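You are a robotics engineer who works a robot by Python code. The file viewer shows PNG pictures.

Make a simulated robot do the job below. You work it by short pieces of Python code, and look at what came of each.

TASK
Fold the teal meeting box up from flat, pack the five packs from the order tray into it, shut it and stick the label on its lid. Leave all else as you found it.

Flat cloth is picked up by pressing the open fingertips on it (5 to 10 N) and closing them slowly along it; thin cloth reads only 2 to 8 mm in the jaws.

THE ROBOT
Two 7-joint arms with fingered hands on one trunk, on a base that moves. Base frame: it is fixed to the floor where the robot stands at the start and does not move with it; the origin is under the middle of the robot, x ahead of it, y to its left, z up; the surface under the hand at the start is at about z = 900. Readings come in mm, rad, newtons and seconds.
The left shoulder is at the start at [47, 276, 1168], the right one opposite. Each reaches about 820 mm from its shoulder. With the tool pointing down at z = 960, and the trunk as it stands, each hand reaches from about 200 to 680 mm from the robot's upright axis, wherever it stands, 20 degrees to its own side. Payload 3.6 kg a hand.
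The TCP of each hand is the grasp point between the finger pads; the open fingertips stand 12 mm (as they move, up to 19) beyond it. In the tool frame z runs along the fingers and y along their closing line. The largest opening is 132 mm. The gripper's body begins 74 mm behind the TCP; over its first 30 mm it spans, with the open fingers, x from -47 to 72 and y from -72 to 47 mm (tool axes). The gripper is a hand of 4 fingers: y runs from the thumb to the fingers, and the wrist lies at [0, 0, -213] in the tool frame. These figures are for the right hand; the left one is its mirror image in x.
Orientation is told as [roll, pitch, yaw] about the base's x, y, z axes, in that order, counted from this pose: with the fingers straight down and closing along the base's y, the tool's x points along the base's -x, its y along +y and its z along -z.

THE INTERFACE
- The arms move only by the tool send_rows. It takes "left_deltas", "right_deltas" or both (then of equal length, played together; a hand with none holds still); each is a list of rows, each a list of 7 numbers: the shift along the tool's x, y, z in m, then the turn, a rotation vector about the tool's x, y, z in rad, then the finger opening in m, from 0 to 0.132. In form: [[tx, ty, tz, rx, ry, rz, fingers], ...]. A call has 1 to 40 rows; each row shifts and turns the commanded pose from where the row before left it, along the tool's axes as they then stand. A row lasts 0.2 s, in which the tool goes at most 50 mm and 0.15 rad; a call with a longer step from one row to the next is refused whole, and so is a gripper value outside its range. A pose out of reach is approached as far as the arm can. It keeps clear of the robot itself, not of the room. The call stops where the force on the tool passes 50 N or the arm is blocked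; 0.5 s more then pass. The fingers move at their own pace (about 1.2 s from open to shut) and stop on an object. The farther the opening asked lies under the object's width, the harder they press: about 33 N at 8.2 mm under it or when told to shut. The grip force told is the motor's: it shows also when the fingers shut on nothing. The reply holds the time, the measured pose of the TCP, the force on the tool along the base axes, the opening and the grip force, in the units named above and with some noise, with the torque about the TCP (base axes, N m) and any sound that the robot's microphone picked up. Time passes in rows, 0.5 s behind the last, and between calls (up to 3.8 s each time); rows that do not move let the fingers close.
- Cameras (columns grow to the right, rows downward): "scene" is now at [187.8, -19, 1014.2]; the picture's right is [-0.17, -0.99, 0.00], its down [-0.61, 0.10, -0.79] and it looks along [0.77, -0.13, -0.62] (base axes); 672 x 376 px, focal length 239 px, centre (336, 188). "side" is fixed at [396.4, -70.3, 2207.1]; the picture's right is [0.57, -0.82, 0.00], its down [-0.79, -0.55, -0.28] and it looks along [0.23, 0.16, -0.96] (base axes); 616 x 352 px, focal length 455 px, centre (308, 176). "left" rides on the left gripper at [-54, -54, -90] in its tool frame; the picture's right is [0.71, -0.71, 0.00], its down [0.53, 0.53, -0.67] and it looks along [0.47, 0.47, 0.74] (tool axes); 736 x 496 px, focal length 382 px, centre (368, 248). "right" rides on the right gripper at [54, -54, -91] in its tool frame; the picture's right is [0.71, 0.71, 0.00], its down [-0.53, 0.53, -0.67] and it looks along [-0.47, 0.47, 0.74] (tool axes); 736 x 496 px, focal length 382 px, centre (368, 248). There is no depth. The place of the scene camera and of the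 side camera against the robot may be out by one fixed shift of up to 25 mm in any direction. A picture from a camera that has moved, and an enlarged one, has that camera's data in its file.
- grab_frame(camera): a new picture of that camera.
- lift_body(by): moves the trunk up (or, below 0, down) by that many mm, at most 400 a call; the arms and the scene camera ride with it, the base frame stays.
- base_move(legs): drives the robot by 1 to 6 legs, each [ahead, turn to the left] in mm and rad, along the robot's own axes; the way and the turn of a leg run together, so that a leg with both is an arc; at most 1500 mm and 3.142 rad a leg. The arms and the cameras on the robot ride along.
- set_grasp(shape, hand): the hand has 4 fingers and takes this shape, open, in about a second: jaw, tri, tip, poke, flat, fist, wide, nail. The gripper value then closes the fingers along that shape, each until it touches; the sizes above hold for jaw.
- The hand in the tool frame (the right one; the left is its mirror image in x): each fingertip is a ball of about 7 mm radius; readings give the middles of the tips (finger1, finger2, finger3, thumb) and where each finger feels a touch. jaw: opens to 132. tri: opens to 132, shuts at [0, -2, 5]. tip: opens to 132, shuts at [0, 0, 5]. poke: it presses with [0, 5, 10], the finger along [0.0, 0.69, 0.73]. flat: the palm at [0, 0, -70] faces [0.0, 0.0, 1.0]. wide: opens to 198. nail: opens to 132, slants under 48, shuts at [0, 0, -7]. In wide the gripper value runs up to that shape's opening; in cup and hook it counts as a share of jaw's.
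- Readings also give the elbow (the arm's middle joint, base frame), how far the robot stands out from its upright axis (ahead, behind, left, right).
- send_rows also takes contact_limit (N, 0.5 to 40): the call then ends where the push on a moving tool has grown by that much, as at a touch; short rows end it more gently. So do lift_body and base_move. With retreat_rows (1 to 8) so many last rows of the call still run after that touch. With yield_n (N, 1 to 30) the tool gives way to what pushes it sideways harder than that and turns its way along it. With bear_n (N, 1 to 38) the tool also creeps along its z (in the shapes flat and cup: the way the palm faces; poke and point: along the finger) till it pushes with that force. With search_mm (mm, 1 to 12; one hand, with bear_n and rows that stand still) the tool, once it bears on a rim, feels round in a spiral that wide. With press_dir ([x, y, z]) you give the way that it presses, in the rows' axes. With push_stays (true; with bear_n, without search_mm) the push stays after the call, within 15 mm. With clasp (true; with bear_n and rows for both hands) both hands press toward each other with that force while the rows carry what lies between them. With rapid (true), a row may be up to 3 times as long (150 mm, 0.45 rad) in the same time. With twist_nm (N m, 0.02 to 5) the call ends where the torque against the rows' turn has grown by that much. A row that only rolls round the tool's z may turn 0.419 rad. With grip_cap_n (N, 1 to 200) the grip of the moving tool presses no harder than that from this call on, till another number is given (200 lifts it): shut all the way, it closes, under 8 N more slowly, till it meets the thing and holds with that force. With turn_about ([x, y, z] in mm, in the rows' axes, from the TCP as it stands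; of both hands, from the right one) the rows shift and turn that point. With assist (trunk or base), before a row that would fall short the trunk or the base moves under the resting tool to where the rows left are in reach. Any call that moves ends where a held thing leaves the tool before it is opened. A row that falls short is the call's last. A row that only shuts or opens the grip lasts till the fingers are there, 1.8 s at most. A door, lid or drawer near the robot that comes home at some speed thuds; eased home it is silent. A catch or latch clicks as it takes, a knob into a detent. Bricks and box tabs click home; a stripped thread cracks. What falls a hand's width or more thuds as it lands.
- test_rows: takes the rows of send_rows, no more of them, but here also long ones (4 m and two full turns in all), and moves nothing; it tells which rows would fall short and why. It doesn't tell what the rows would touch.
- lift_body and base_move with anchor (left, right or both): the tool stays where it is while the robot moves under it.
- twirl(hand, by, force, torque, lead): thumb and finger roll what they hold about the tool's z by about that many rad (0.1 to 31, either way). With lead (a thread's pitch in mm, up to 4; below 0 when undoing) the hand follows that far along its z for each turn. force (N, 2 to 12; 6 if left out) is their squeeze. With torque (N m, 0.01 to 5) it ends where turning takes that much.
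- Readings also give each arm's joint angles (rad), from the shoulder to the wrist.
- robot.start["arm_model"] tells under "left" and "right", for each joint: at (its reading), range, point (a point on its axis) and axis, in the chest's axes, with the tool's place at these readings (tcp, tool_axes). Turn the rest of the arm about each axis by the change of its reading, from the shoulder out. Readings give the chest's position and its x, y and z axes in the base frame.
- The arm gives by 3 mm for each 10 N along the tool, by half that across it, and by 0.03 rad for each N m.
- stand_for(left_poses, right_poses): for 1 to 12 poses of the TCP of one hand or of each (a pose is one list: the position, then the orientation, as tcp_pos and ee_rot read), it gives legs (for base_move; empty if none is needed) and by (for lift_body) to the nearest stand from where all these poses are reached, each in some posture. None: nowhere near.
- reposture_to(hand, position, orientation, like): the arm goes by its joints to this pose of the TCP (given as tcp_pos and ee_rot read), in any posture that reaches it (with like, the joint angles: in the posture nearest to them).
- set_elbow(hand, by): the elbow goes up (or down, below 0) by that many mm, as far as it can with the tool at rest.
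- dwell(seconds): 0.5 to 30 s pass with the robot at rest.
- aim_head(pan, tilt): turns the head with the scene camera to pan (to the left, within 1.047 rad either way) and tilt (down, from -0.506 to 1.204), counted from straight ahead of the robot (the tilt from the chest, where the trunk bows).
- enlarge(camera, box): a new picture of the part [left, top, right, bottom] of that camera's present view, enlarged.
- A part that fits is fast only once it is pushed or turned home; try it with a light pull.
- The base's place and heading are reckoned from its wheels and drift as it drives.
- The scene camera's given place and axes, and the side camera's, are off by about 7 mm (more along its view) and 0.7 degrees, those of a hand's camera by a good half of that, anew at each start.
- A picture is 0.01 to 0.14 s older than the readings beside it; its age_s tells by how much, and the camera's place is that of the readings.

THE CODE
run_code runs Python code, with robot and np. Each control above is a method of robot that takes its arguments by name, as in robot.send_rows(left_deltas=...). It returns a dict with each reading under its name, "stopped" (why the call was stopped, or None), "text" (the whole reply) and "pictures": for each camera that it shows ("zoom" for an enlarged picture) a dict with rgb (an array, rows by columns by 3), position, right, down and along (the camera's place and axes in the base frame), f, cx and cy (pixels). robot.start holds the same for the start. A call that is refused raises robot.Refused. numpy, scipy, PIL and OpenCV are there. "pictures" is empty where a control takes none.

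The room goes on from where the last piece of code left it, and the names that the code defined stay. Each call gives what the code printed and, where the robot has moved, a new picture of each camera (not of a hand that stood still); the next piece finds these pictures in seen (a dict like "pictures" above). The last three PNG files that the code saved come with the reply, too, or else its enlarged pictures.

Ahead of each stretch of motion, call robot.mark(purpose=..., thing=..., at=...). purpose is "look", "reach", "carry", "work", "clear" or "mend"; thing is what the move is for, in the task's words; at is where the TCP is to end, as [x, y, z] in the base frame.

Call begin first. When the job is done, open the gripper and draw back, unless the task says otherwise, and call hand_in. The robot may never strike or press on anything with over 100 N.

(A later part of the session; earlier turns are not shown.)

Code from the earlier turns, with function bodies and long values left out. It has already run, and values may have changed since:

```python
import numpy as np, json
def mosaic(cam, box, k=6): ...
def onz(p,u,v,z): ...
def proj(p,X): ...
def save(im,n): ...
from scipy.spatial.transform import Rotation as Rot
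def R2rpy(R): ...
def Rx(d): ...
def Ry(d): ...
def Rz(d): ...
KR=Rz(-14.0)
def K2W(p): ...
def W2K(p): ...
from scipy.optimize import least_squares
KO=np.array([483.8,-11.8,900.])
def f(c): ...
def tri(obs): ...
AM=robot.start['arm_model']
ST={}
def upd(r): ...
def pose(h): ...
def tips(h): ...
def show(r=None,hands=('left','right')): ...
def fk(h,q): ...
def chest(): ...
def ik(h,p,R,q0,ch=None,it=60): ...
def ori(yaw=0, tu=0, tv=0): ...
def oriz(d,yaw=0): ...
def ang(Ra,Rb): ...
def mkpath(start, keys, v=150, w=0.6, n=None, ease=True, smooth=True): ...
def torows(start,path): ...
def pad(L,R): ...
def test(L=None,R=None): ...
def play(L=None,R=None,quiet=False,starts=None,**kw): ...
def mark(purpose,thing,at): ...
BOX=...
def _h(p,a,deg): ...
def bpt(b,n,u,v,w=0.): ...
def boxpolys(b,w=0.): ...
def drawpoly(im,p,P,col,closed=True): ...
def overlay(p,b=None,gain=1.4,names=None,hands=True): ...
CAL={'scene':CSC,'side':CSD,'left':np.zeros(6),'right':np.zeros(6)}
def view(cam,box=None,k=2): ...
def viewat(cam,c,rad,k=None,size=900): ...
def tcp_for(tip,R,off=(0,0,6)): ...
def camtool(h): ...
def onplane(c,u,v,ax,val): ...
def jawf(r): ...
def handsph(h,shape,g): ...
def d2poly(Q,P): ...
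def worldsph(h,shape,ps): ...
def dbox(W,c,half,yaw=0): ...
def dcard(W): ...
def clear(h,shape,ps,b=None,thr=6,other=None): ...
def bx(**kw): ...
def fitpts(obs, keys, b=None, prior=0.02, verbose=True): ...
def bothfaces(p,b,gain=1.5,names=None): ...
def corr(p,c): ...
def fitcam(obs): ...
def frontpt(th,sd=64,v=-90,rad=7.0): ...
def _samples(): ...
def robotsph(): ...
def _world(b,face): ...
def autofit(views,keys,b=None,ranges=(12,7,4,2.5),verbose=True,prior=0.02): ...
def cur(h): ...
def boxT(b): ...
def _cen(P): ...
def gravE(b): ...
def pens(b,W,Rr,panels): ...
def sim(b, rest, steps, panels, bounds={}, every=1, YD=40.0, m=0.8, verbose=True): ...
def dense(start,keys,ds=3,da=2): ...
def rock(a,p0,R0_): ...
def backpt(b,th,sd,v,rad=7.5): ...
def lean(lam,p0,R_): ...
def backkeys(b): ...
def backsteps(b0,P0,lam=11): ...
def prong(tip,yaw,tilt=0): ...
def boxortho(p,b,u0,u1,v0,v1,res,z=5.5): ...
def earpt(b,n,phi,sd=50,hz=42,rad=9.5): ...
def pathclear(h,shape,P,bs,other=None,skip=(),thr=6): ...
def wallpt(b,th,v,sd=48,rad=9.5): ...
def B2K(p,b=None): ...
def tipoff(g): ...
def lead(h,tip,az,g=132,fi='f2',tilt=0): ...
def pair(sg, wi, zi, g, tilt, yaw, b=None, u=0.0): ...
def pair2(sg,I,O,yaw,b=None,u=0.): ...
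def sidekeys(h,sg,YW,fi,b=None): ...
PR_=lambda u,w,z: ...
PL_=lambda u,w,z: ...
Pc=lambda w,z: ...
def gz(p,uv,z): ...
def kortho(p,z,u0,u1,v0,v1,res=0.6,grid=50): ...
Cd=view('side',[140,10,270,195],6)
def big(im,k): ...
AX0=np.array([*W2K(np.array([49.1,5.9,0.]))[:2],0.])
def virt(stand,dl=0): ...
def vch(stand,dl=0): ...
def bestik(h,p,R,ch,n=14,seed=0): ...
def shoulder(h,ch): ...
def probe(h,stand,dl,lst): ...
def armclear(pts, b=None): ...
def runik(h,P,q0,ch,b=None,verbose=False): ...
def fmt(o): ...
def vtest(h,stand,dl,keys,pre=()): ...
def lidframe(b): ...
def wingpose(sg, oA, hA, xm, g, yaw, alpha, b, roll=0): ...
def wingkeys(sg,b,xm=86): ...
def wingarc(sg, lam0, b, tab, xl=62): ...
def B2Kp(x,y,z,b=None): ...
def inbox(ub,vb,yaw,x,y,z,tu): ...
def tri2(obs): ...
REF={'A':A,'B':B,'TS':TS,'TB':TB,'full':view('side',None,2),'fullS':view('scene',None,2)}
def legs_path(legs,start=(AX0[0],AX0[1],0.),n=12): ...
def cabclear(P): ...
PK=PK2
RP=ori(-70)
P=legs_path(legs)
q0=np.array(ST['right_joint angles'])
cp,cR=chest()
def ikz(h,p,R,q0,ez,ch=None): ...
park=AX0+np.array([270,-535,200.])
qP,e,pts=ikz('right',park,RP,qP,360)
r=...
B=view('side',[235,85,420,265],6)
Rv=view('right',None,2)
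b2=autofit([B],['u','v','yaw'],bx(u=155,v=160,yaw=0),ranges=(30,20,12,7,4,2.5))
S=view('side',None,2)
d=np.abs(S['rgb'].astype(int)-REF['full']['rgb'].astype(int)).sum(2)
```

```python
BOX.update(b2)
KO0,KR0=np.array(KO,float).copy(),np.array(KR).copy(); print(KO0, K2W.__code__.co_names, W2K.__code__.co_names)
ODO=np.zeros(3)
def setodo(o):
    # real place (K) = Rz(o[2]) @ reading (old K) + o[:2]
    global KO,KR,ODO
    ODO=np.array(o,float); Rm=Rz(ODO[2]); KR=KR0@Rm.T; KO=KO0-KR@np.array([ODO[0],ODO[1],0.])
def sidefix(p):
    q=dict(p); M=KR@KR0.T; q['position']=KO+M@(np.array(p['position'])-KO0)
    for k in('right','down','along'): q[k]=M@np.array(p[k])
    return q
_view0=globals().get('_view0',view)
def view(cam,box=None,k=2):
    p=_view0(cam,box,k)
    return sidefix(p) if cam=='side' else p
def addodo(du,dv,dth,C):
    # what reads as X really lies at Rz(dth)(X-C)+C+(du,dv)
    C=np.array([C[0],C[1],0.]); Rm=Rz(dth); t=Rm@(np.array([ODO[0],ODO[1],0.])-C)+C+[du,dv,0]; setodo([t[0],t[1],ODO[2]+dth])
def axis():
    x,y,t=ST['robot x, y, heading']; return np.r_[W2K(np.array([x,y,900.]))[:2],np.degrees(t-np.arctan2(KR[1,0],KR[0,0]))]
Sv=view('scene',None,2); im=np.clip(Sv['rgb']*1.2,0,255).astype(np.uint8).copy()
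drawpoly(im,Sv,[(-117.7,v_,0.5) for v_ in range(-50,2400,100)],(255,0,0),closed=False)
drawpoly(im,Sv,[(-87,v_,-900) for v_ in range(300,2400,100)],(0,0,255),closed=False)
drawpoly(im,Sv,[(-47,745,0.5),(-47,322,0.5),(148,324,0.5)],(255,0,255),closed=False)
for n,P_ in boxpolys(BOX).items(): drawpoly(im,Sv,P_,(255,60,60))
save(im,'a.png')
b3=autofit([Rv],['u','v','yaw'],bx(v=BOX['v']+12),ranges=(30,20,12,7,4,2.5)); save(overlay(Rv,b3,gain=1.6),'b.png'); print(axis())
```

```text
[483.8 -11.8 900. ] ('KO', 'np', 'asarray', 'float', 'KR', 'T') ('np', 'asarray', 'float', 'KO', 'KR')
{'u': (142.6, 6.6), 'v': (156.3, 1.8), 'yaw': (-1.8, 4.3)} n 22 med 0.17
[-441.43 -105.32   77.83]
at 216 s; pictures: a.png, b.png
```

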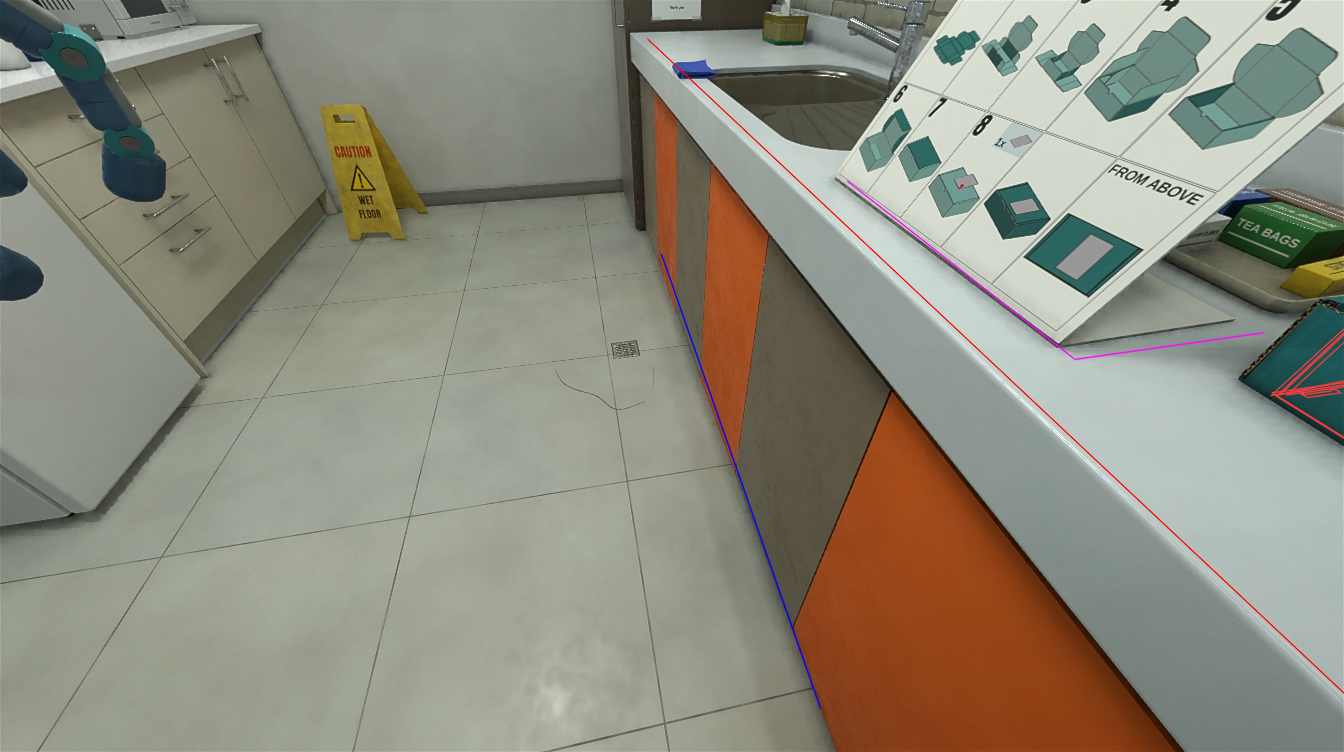

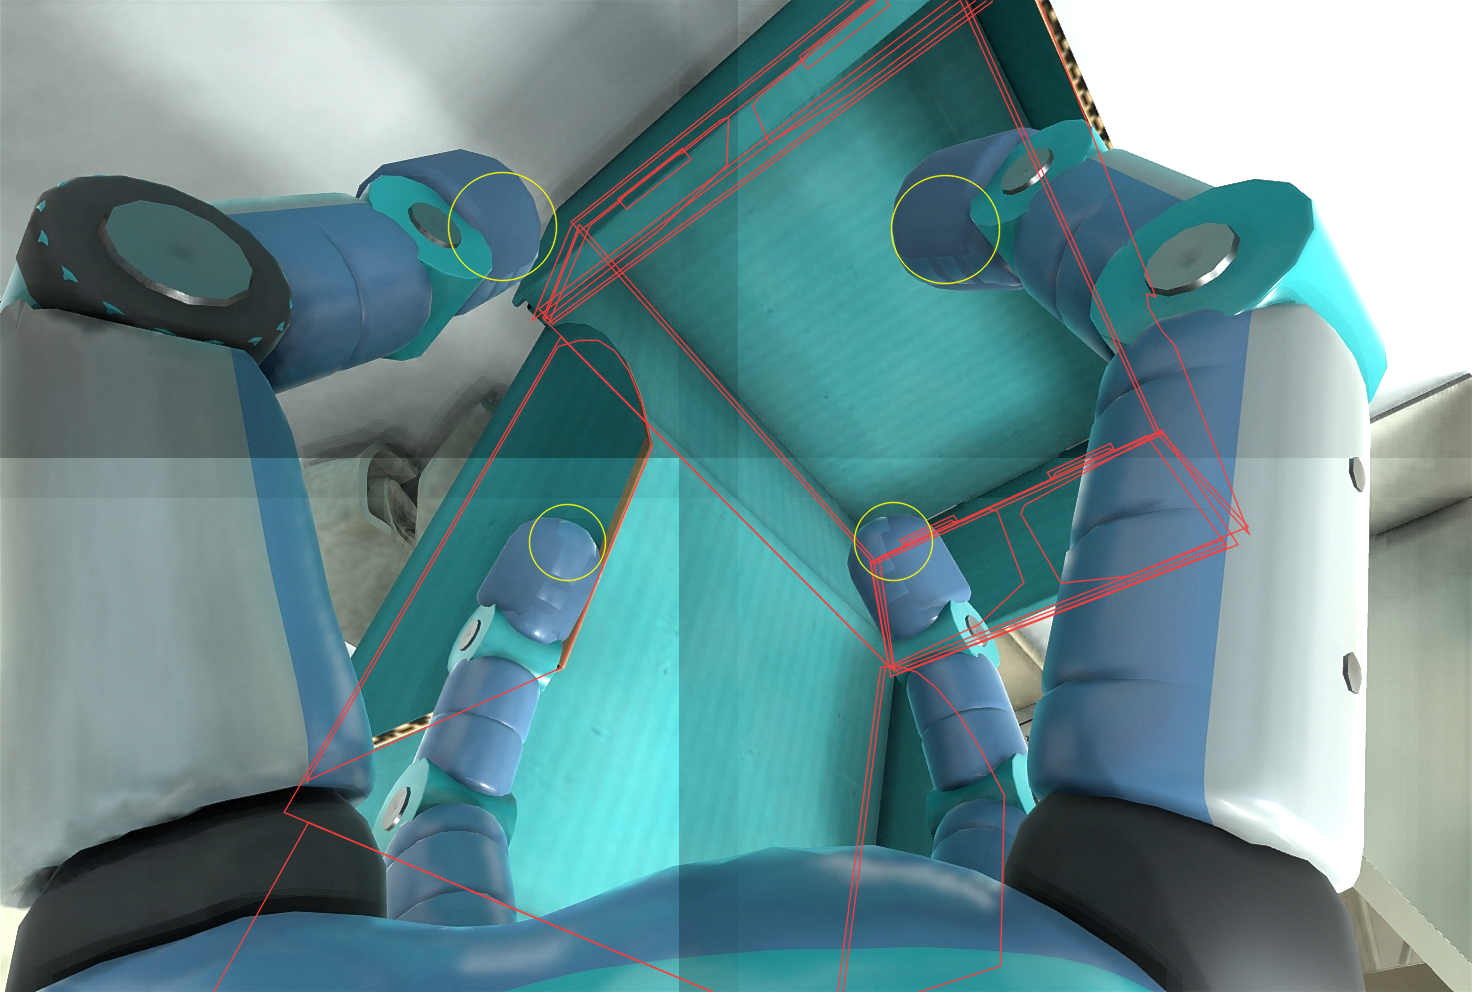

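```python
import dis
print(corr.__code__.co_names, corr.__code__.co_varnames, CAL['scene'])
p0=robot.grab_frame(camera='right')['pictures']['right']; p1=corr(p0,CAL['right']); print(np.array(p1['position'])-np.array(p0['position']), p0['right'],p0['down'],p0['along'])
p0=robot.grab_frame(camera='scene')['pictures']['scene']; p1=corr(p0,CAL['scene']); print(np.array(p1['position'])-np.array(p0['position']))
F=REF['full']
for nm,uv in[('BR',(466,380)),('BL',(297,190)),('foot',(563,301))]: print(nm,W2K(onz(F,uv[0],uv[1],900.5)).round(1))
for nm,uv in[('BR',(557,1080)),('BL',(52,510))]: print(nm,W2K(onz(Cd,uv[0],uv[1],900.5)).round(1))
Z=view('scene',[400,60,672,230],5); save(Z['rgb'],'a.png')
```

```text
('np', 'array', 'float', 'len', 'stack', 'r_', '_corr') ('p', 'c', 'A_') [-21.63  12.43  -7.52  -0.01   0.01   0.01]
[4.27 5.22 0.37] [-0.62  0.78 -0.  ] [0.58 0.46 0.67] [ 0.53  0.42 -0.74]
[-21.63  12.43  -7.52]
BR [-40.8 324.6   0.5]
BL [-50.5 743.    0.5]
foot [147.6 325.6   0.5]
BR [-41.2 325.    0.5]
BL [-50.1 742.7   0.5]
at 216 s; pictures: a.png
```

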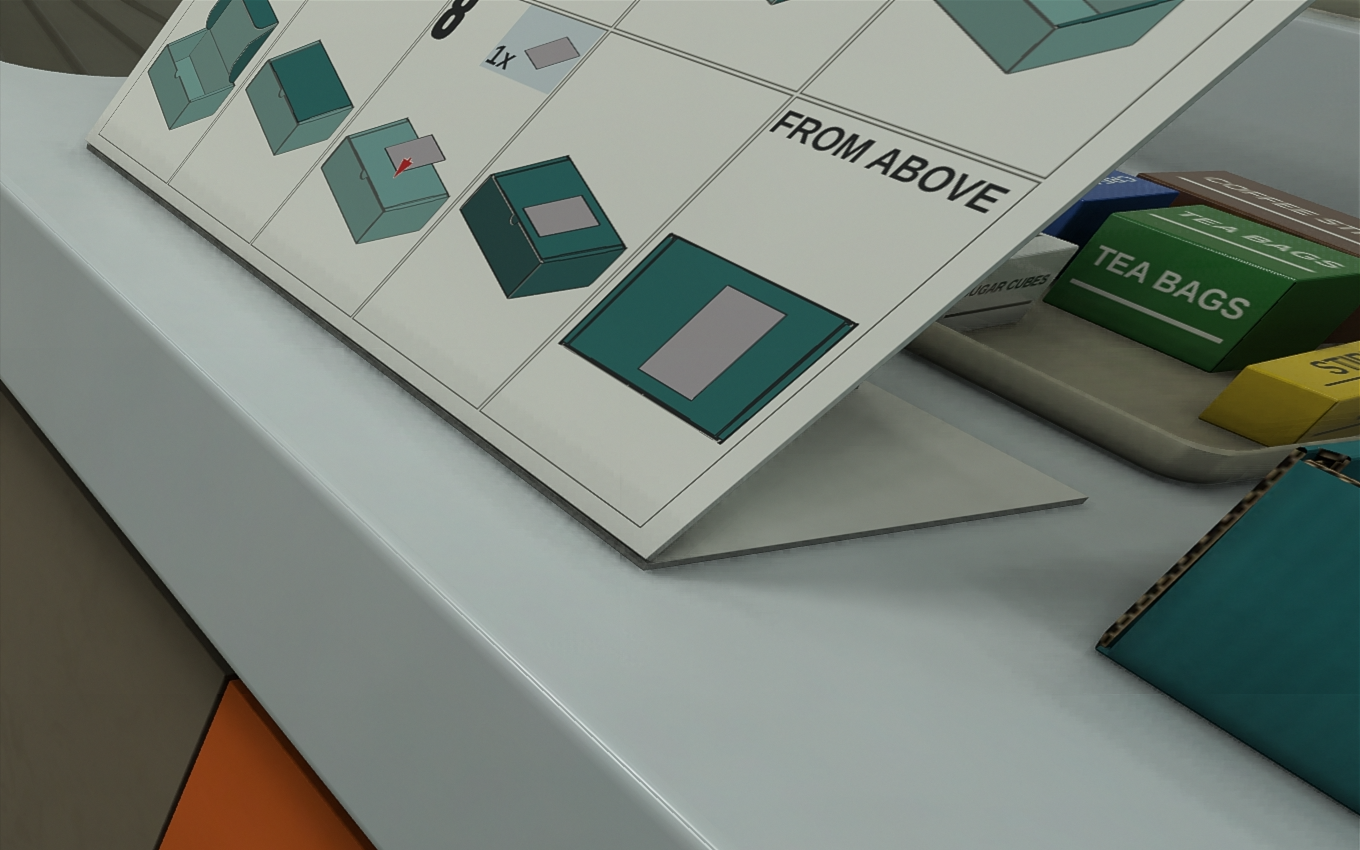

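```python
def pk_corner(n,su,sv,z=None):
    k=PK[n]; X=k['c']+Rz(k['ang'])@np.array([su*k['a']/2,sv*k['b']/2,0]); 
    if z is not None: X[2]=z
    return X
lm=[((-42,325,3),(648,561)),((-50.5,743,3),(87,143)),((147.6,325.6,2.5),(1086,498)),(pk_corner('tea',-1,1),(1110,213)),(pk_corner('tea',-1,-1),(1290,281)),(pk_corner('tea',-1,-1,3.5),(1210,372)),(pk_corner('tea',-1,1,3.5),(1043,300)),(pk_corner('stir',-1,1),(1247,366)),(pk_corner('coffee',-1,1),(1139,174)),(B2Kp(-78,119.6,0.5),(1097,650))]
HEAD0=-0.244
def camfit(p,lm):
    X=np.array([l[0] for l in lm],float); U=np.array([l[1] for l in lm],float); C=np.array(p['position'])
    def f(x):
        Rm=Rot.from_rotvec(x[3:]).as_matrix(); q=dict(p,position=C+x[:3],**{k:Rm@np.array(p[k]) for k in('right','down','along')}); return (proj(q,K2W(X))-U).ravel()
    r=least_squares(f,np.zeros(6),x_scale=[1,1,1,.002,.002,.002]); return r.x,np.abs(r.fun).round(1)
raw=mosaic('scene',[400,60,672,230],5)
x,res=camfit(raw,lm); print('shift W',x[:3].round(1),'K',(KR.T@x[:3]).round(1),'rot deg',np.degrees(x[3:]).round(2),res)
dth=ST['robot x, y, heading'][2]-HEAD0; Rm=Rz(np.degrees(dth))
print('cal rot',np.degrees(CAL['scene'][3:]).round(2),'turned',np.degrees(Rm@CAL['scene'][3:]).round(2))
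print('all turned K',(KR.T@Rm@CAL['scene'][:3]).round(1),'rest turned K',(KR.T@(CAL['side'][:3]+Rm@(CAL['scene'][:3]-CAL['side'][:3]))).round(1))
```

```text
shift W [-27.5   6.   -5. ] K [-28.1  -0.8  -5. ] rot deg [-0.39  0.3  -2.1 ] [2.8 0.5 1.5 1.3 1.7 1.4 2.  0.4 4.2 1.3 3.4 0.3 1.7 0.9 1.8 0.7 1.8 0.1 4.5 0.3]
cal rot [-0.38  0.52  0.63] turned [-0.59 -0.26  0.63]
all turned K [-11.7 -22.   -7.5] rest turned K [-32.1   2.2  -7.5]
at 216 s; pictures: 1296_zoom.png, 1297_zoom.png, 1298_zoom.png
```

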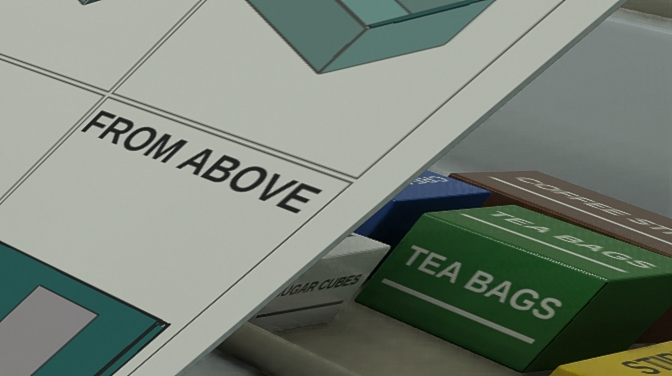

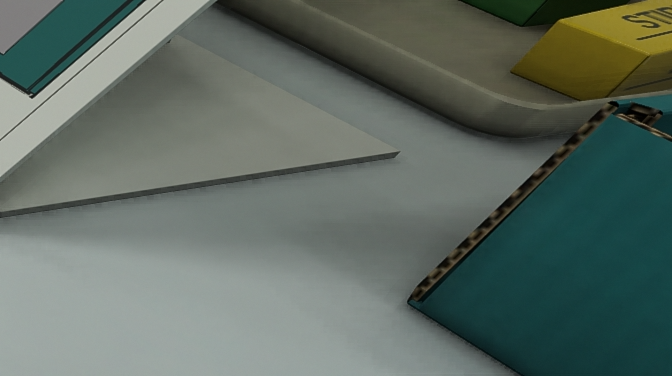

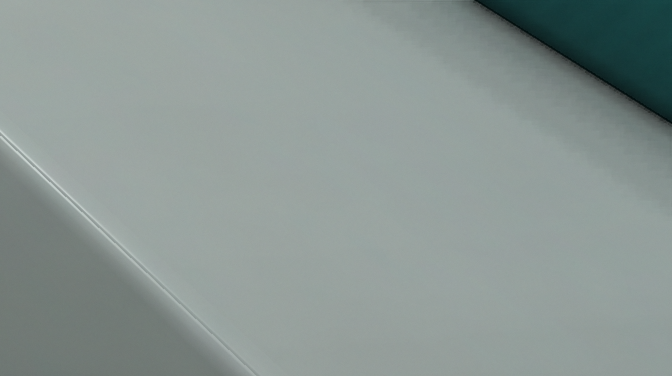

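```python
Z1=view('side',[0,305,60,352],6); Z2=view('side',[322,195,382,255],6); Z3=view('side',[195,290,320,352],6)
def ov2(p,k=2.5,g=1.5):
    return big(overlay(p,False,gain=g),k)
save(ov2(Z1,3),'a.png'); save(ov2(Z2,3),'b.png')
im=np.clip(Z3['rgb']*1.4,0,255).astype(np.uint8).copy(); ax=axis()
def basepoly(ax,z=-790): return np.array([ax[0],ax[1],0])+np.array([[240,220,z],[240,-220,z],[-240,-220,z],[-240,220,z]])@Rz(ax[2]).T
drawpoly(im,Z3,basepoly(ax),(255,0,0)); save(big(im,2),'c.png')
print(tips('left').round(1),tips('right').round(1))
```

```text
[[-686.2  260.5  175.2]
 [-632.   249.6  175.6]
 [-619.2  302.3  185.6]
 [-674.   315.   185.9]] [[ 95.2  30.9 194.2]
 [129.2  76.3 194.8]
 [176.2  41.4 194.2]
 [140.2  -4.6 194.4]]
at 216 s; pictures: a.png, b.png, c.png
```

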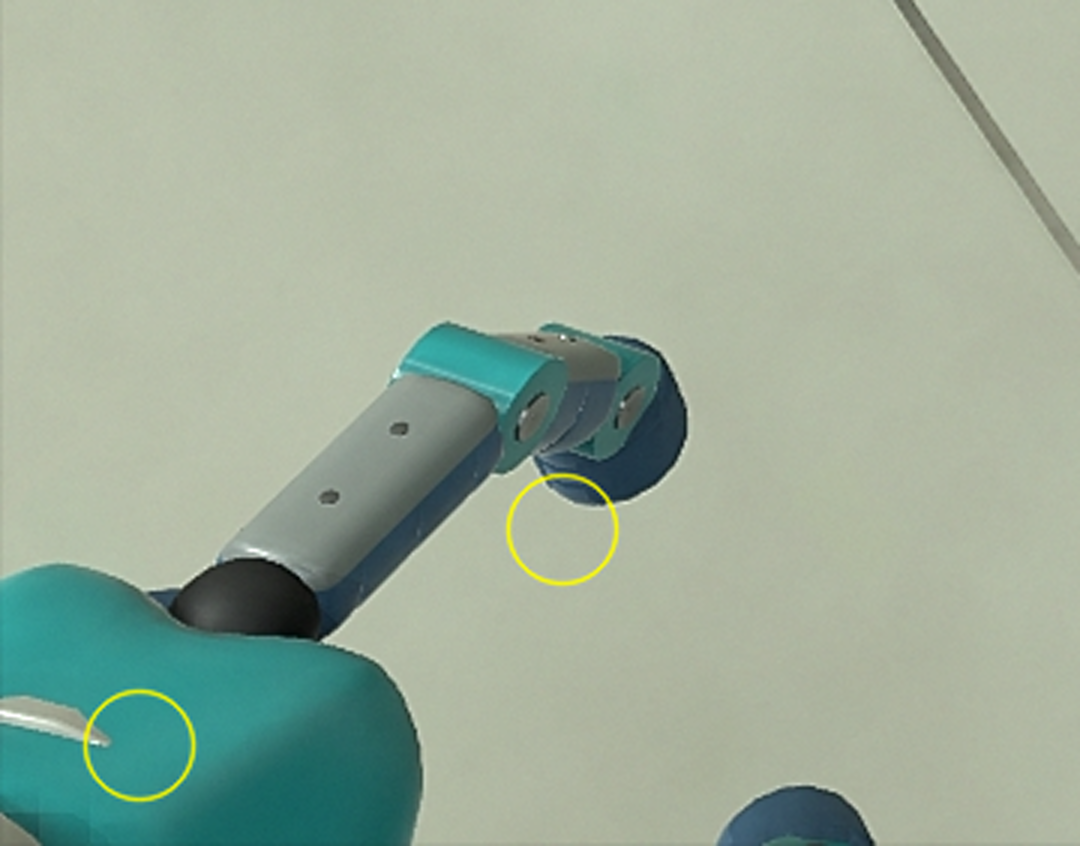

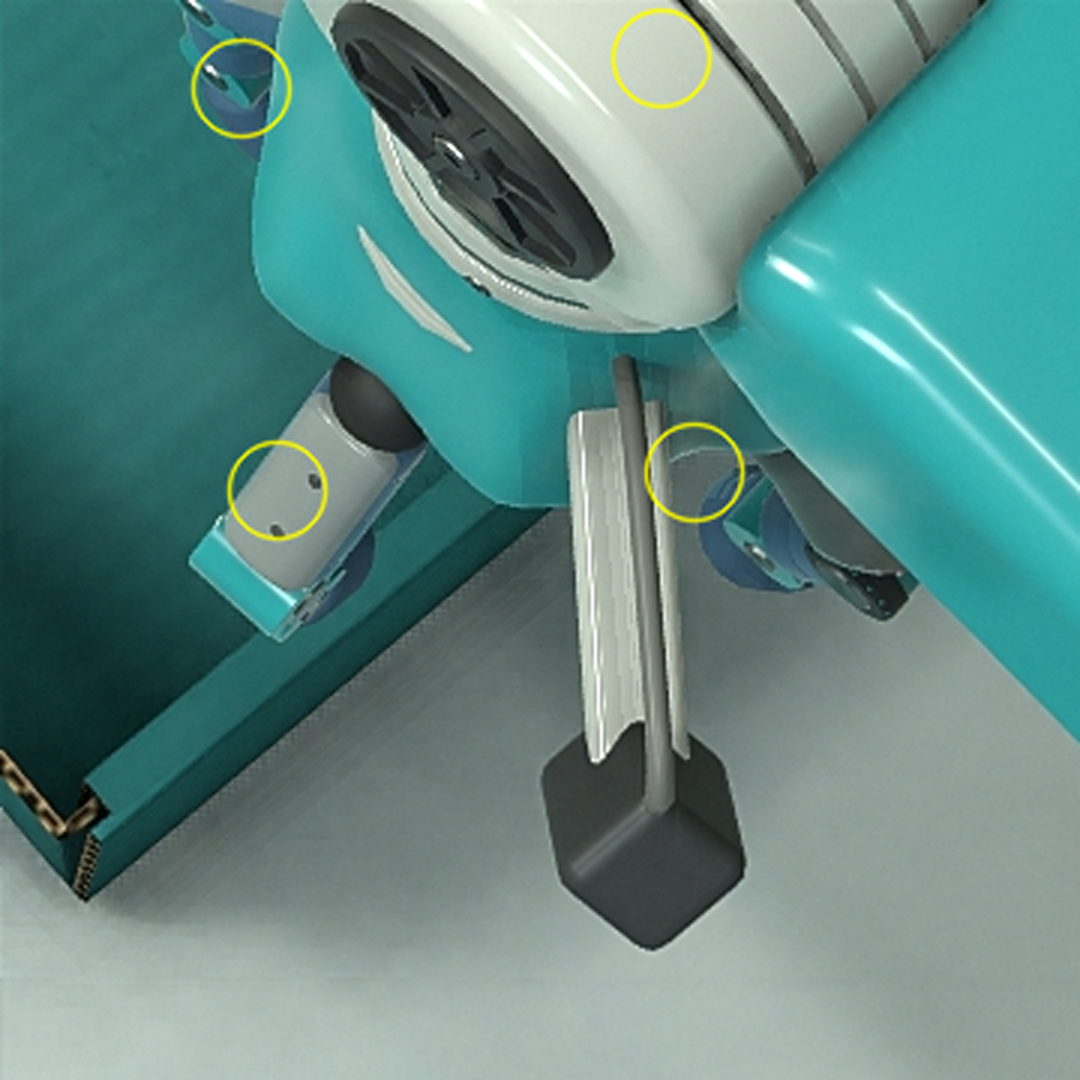

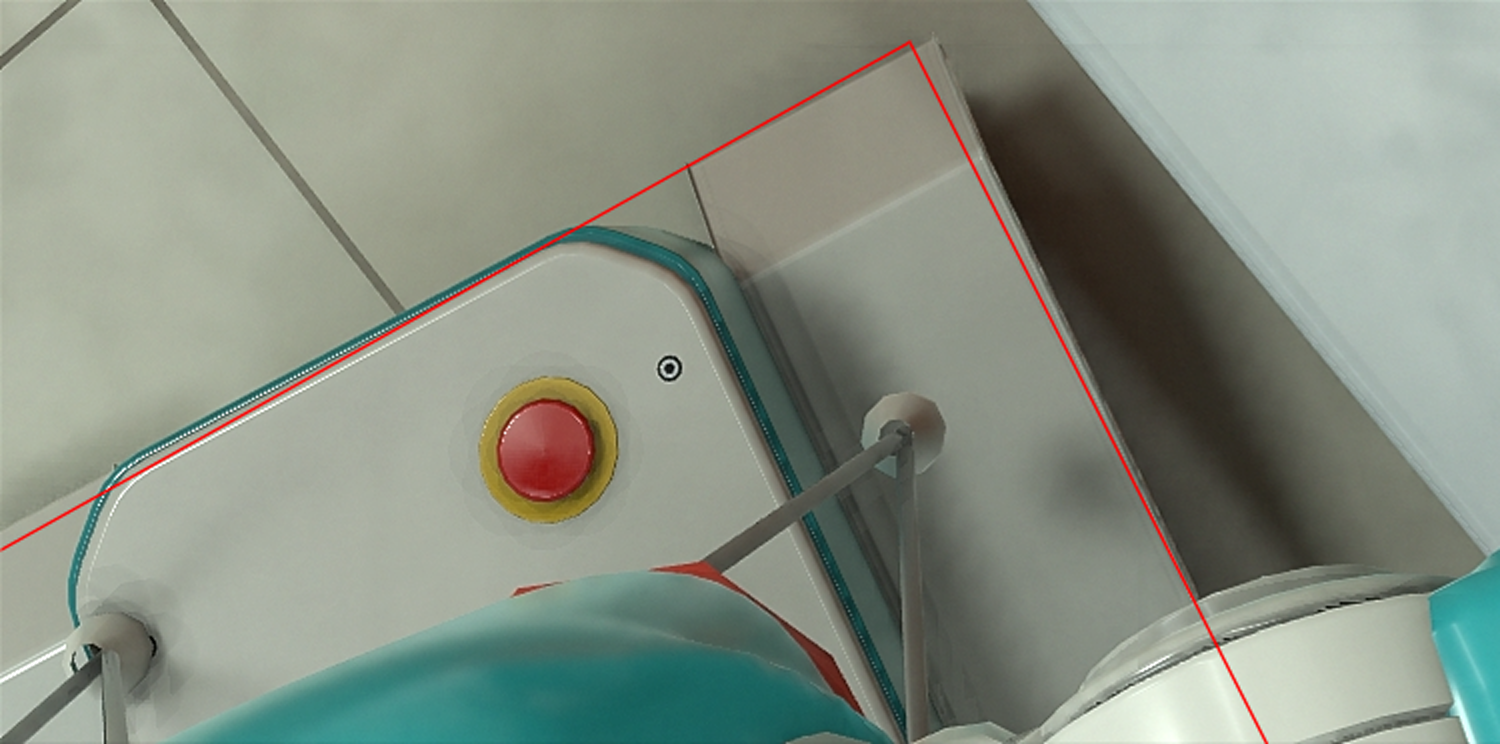

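```python
def fitodo(pairs):
    # pairs: (reading K, real K)
    A_=np.array([p[0][:2] for p in pairs]); B_=np.array([p[1][:2] for p in pairs]); ca,cb=A_.mean(0),B_.mean(0); a,b=A_-ca,B_-cb
    th=np.degrees(np.arctan2((a[:,0]*b[:,1]-a[:,1]*b[:,0]).sum(),(a*b).sum())); print('drift',(cb-ca).round(1),round(th,2),'res',(a@Rz(th)[:2,:2].T-b).round(1).tolist()); return (cb-ca)[0],(cb-ca)[1],th,ca
tl,tr=tips('left'),tips('right')
prs=[(tl[3],W2K(onz(Z1,610/3,430/3,900+tl[3][2]))),(tr[3],W2K(onz(Z2,758/3,530/3,900+tr[3][2]))),(tr[0],W2K(onz(Z2,315/3,560/3,900+tr[0][2])))]
print([(b-a).round(1) for a,b in prs]); d=fitodo(prs); addodo(*d); print(ODO,axis())
Rv=view('right',None,2); b3=autofit([Rv],['wR'],bx(wR=105)); save(overlay(Rv,b3,gain=1.5),'a.png'); show(hands=['right'])
```

```text
[array([65.9, -6.2,  0. ]), array([  1.2, -11.5,   0. ]), array([ -2.5, -10.2,   0. ])]
drift [21.5 -9.3] -2.03 res [[-36.9, 15.4], [15.9, -7.9], [20.9, -7.6]]
[ 17.41 -14.44  -2.03] [-427.48 -104.06   75.8 ]
{'wR': (82.8, 0.8)} n 9 med 0.07
R p [153.8  17.1 199.5] z [ 0.01  0.   -1.  ] y [-0.09  1.    0.  ] F [ 0.4 -0.1  0.7] g 69.7 0.1 wide q [-0.4   1.4   0.51  2.07  1.51 -1.75 -0.04] elb [ 141. -269.  365.]
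   tips [[113.7, 13.0, 194.2], [149.2, 57.2, 194.8], [195.0, 20.7, 194.2], [157.4, -24.0, 194.4]]
at 216 s; pictures: a.png
```

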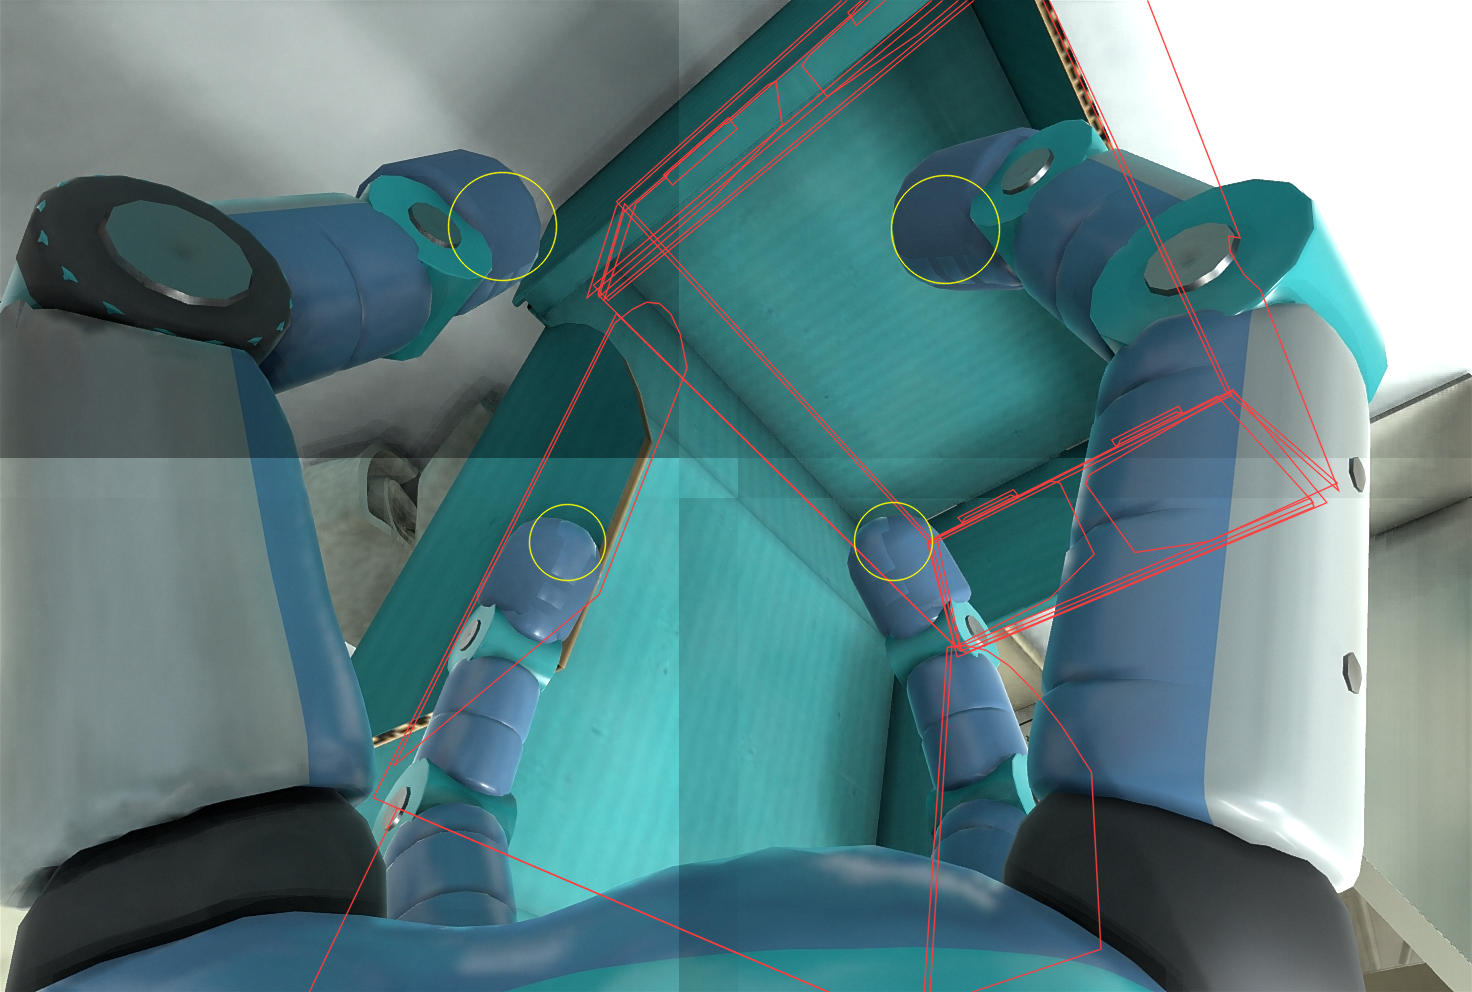

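```python
setodo([0,0,0]); tl,tr=tips('left'),tips('right')
prs=[(tl[2],W2K(onz(Z1,610/3,430/3,900+tl[2][2]))),(tr[3],W2K(onz(Z2,758/3,530/3,900+tr[3][2]))),(tr[0],W2K(onz(Z2,315/3,560/3,900+tr[0][2])))]
print([(b-a).round(1) for a,b in prs]); d=fitodo(prs); addodo(*d); print(ODO,axis())
Rv=view('right',None,2); b3=autofit([Rv],['wR','lid'],bx(wR=103)); save(overlay(Rv,b3,gain=1.5),'a.png'); show(hands=['right'])
```

```text
[array([10.9,  6.6, -0. ]), array([  1.2, -11.5,   0. ]), array([ -2.5, -10.2,   0. ])]
drift [ 3.2 -5.1] -1.48 res [[-2.5, 1.0], [-1.1, -0.4], [3.6, -0.6]]
[ 0.33 -8.33 -1.48] [-443.67 -102.22   76.35]
{'wR': (99.0, 1.7), 'lid': (-17.7, 1.1)} n 18 med 0.03
R p [136.4  24.6 199.5] z [ 0.01  0.   -1.  ] y [-0.1   0.99  0.  ] F [ 0.4 -0.1  0.7] g 69.7 0.1 wide q [-0.4   1.4   0.51  2.07  1.51 -1.75 -0.04] elb [ 127. -262.  365.]
   tips [[96.3, 20.1, 194.2], [131.5, 64.6, 194.8], [177.6, 28.5, 194.2], [140.4, -16.5, 194.4]]
at 216 s; pictures: a.png
```

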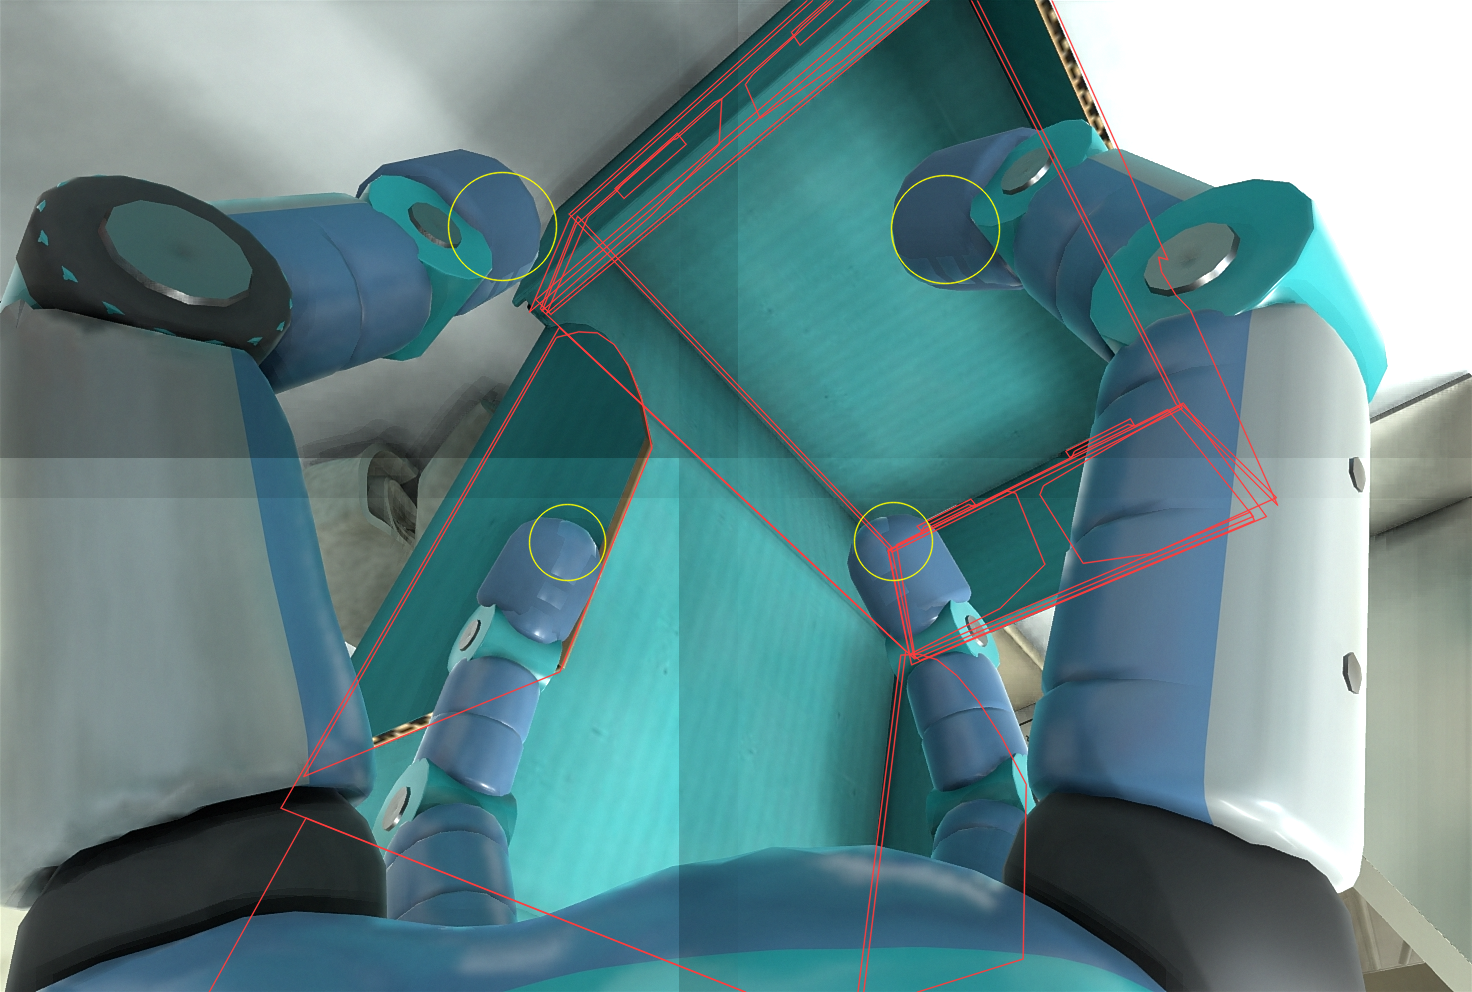

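```python
addodo(-3,1.5,0,(0,0)); BOX.update(wR=98); b0=bx()
def virt(stand,dl=0):
    ax=axis(); A0=np.array([ax[0],ax[1],0.]); A=np.array([stand[0],stand[1],0.]); Rm=Rz(ax[2]-stand[2])
    return lambda ps:(A0+Rm@(np.array(ps[0],float)-A)-np.array([0,0,dl]),Rm@ps[1],ps[2])
def vch(stand,dl=0):
    ax=axis(); A0=np.array([ax[0],ax[1],0.]); cp,cR=chest(); Rm=Rz(stand[2]-ax[2]); return np.array([stand[0],stand[1],0.])+Rm@(cp-A0)+np.array([0,0,dl]),Rm@cR
for stand,(ub,vb) in[((-403,180,70),(155,30)),((-385,170,75),(160,40)),((-378,150,78),(165,40)),((-385,170,75),(155,20))]:
    print(stand,ub,vb,shoulder('right',vch(stand)).round(0))
    via=np.array([215,300,130.]); ov=np.array([ub-35,vb+120,130.])
    for nm,p0,Ra,tgt,Rb,Rt in[('sugar',(228,461,32),ori(5),(14,-46),ori(0),ori(0,25,-25)),('creamer',(328,496,38),ori(0,5,5),(-16,-30),ori(0,5,5),ori(0,0,-35)),('coffee',(396,440,24),ori(38,12,0),(5,55),ori(-45,0,-12),ori(-45,0,-12))]:
        a=np.array(p0,float); t=np.array([ub+tgt[0],vb+tgt[1],32.])
        keys=[(via,Ra,60),(a+[0,0,60],Ra,60),(a,Ra,60),(a+[0,0,70],Ra,60),(via,Ra,60),(ov,Rb,60),(t+[-10,0,90],Rb,60),(t,Rb,60),(t+[0,-25,0],Rt,60),(ov,Rb,60),(via,Ra,60)]
        print('   ',nm,vtest('right',stand,0,keys).split('\n')[0][:230])
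```

```text
(-403, 180, 70) 155 30 [-134.  118.  421.]
    sugar every row is in reach
    creamer every row is in reach
    coffee right hand would fall short: row 3 (row 3: the arm is stretched; short by 10.0 mm and 0.0 rad; another posture of the arm reaches the last pose; with assist the robot looks for a place from which the rows are in reach)
(-385, 170, 75) 160 40 [-111.  132.  421.]
    sugar every row is in reach
    creamer right hand would fall short: row 6, 7, 10 (row 6: joint 1, 4 at its end (1 is at the shoulder); short by 5.0 mm and 0.0 rad; another posture of the arm reaches the last pose; with assist the robot looks for a place from which the 
    coffee every row is in reach
(-378, 150, 78) 165 40 [-103.  126.  421.]
    sugar every row is in reach
    creamer right hand would fall short: row 6, 7, 10 (row 6: joint 1, 4 at its end (1 is at the shoulder); short by 10.0 mm and 0.0 rad; another posture of the arm reaches the last pose; with assist the robot looks for a place from which the
    coffee every row is in reach
(-385, 170, 75) 155 20 [-111.  132.  421.]
    sugar every row is in reach
    creamer right hand would fall short: row 6, 7, 10 (row 6: joint 1, 4 at its end (1 is at the shoulder); short by 17.0 mm and 0.0 rad; another posture of the arm reaches the last pose; with assist the robot looks for a place from which the
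    coffee every row is in reach
at 216 s; pictures: scene, side
```

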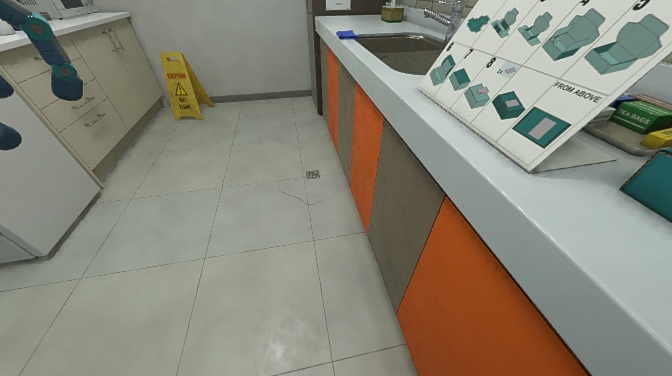

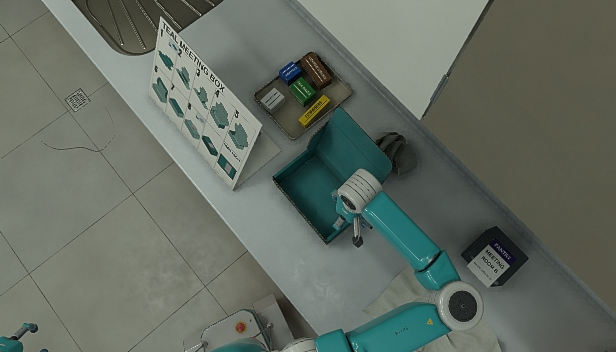

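```python
c=cur('right'); Rm45=ori(-45-1); g=104
kR=[(c[0]+[-22,8,0],ori(-14),68),(B2Kp(-22,-55,150),ori(-36),74),(B2Kp(-6,-42,95),Rm45,92),(B2Kp(3,-44,30),Rm45,g,120),(B2Kp(4,-58,25),Rm45,g,60),(np.array([160+4,35-58.5,25]),ori(-45-3),g,80)]
Rp=mkpath(c,kR,v=130); print(len(Rp))
for i,a in enumerate(Rp[:13]): print(i,a[0].round(0),clear('right','wide',a,b0,thr=7))
q,o=runik('right',Rp[:12],ST['right_joint angles'],chest(),b0); print(fmt(o)); q,o=runik('right',Rp[-1:],q,chest(),bx(u=160,v=35)); print(fmt(o),q.round(2)); test(None,Rp);
```

```text
20
0 [128.  26. 199.] [('f3d', 'wR', 6.0)]
1 [118.  29. 199.] []
2 [112.  32. 199.] []
3 [112.  40. 197.] []
4 [113.  57. 183.] []
5 [115.  76. 163.] []
6 [119.  87. 142.] []
7 [127.  94. 117.] [('f3m', 'wR', 4.2)]
8 [134.  96.  92.] [('f3m', 'wR', 5.2)]
9 [138.  96.  64.] []
10 [141.  95.  38.] []
11 [142.  92.  28.] []
12 [143.  79.  25.] [('palm', 'wR', 5.6), ('thm', 'eFR', 1.3), ('f3m', 'eBR', 0.6), ('f3m', 'sR', 3.4), ('thm', 'sR', 4.1), ('f3p', 'pR', 3.6), ('thp', 'pR', 4.1), ('f3m', 'iR', -2.9), ('thm', 'iR', -2.2)]
{'err': 0.0, 'ea': 0.0, 'marg': 0.27, 'j': 6, 'at': [128.0, 26.0, 199.0], 'card': 181, 'lid': 13, 'ez': 290}
{'err': 0.0, 'ea': 0.0, 'marg': 0.62, 'j': 1, 'at': [164.0, -24.0, 25.0], 'card': 300, 'lid': 15, 'ez': 351} [-0.53  1.37  0.07  1.88  1.29 -1.2   0.74]
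TEST every row is in reach
right fingertips at the last pose, as now bent (base frame): [[622.0, -28.0, 920.0], [678.0, -44.0, 920.0], [663.0, -100.0, 920.0], [607.0, -84.0, 920.0]]
at 216 s; pictures: scene, side
```

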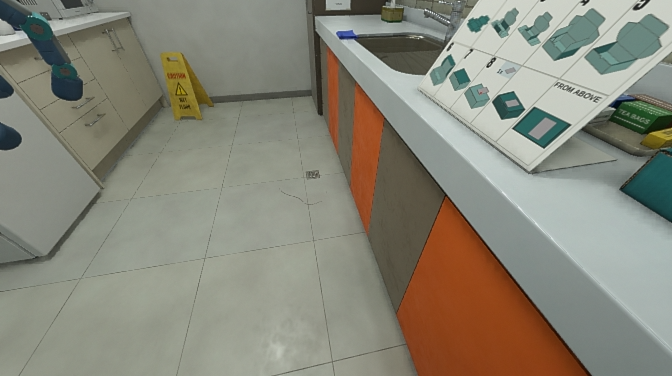

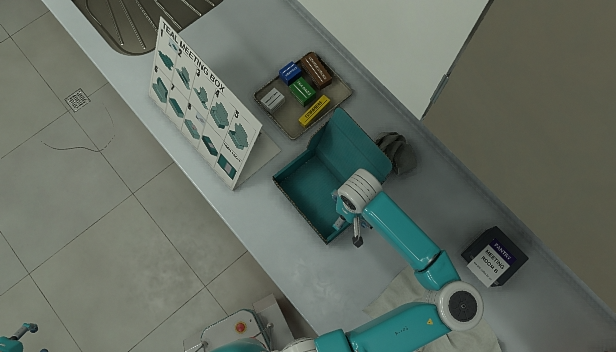

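```python
kR=[(c[0]+[-24,6,0],ori(-14),68),(B2Kp(-26,-55,150),ori(-36),74),(B2Kp(-12,-38,95),Rm45,90),(B2Kp(0,-42,32),Rm45,g,120),(B2Kp(3,-55,25),Rm45,g,60),(np.array([160+1,35-55.5,25]),ori(-45-3),g,80)]
Rp=mkpath(c,kR,v=130)
mark('mend','teal meeting box',Rp[-1][0])
r=play(None,Rp)
B=view('side',[270,115,455,295],6); Rv=view('right',None,2)
b2=autofit([B],['u','v','yaw','lid','wL'],bx(u=160,v=35,yaw=-3),ranges=(20,12,7,4,2.5))
save(overlay(B,b2,gain=1.6),'a.png'); save(overlay(Rv,b2,gain=1.6),'c.png')
```

```text
t 220.5 stopped: None
  > right_touch: [-, -, [-68.8, -4.8, -12.9], -]
  > right joints allow a turn about the tool's z of: [2.793, -3.84]
R p [160.7 -19.2  24.1] z [-0. -0. -1.] y [ 0.74  0.67 -0.  ] F [-0.1  0.1  0.1] g 101.2 0.1 wide q [-0.53  1.37  0.06  1.9   1.28 -1.19  0.76] elb [ 112. -282.  353.]
   tips [[121.9, 23.9, 19.1], [204.1, 19.0, 19.0], [199.1, -62.7, 18.7], [116.3, -58.0, 19.3]]
{'u': (155.1, 0.7), 'v': (38.9, 0.5), 'yaw': (-3.0, 0.3), 'lid': (-16.3, 0.3), 'wL': (96.0, 0.6)} n 131 med 0.13
at 221 s; pictures: scene, right, side, a.png, c.png
```

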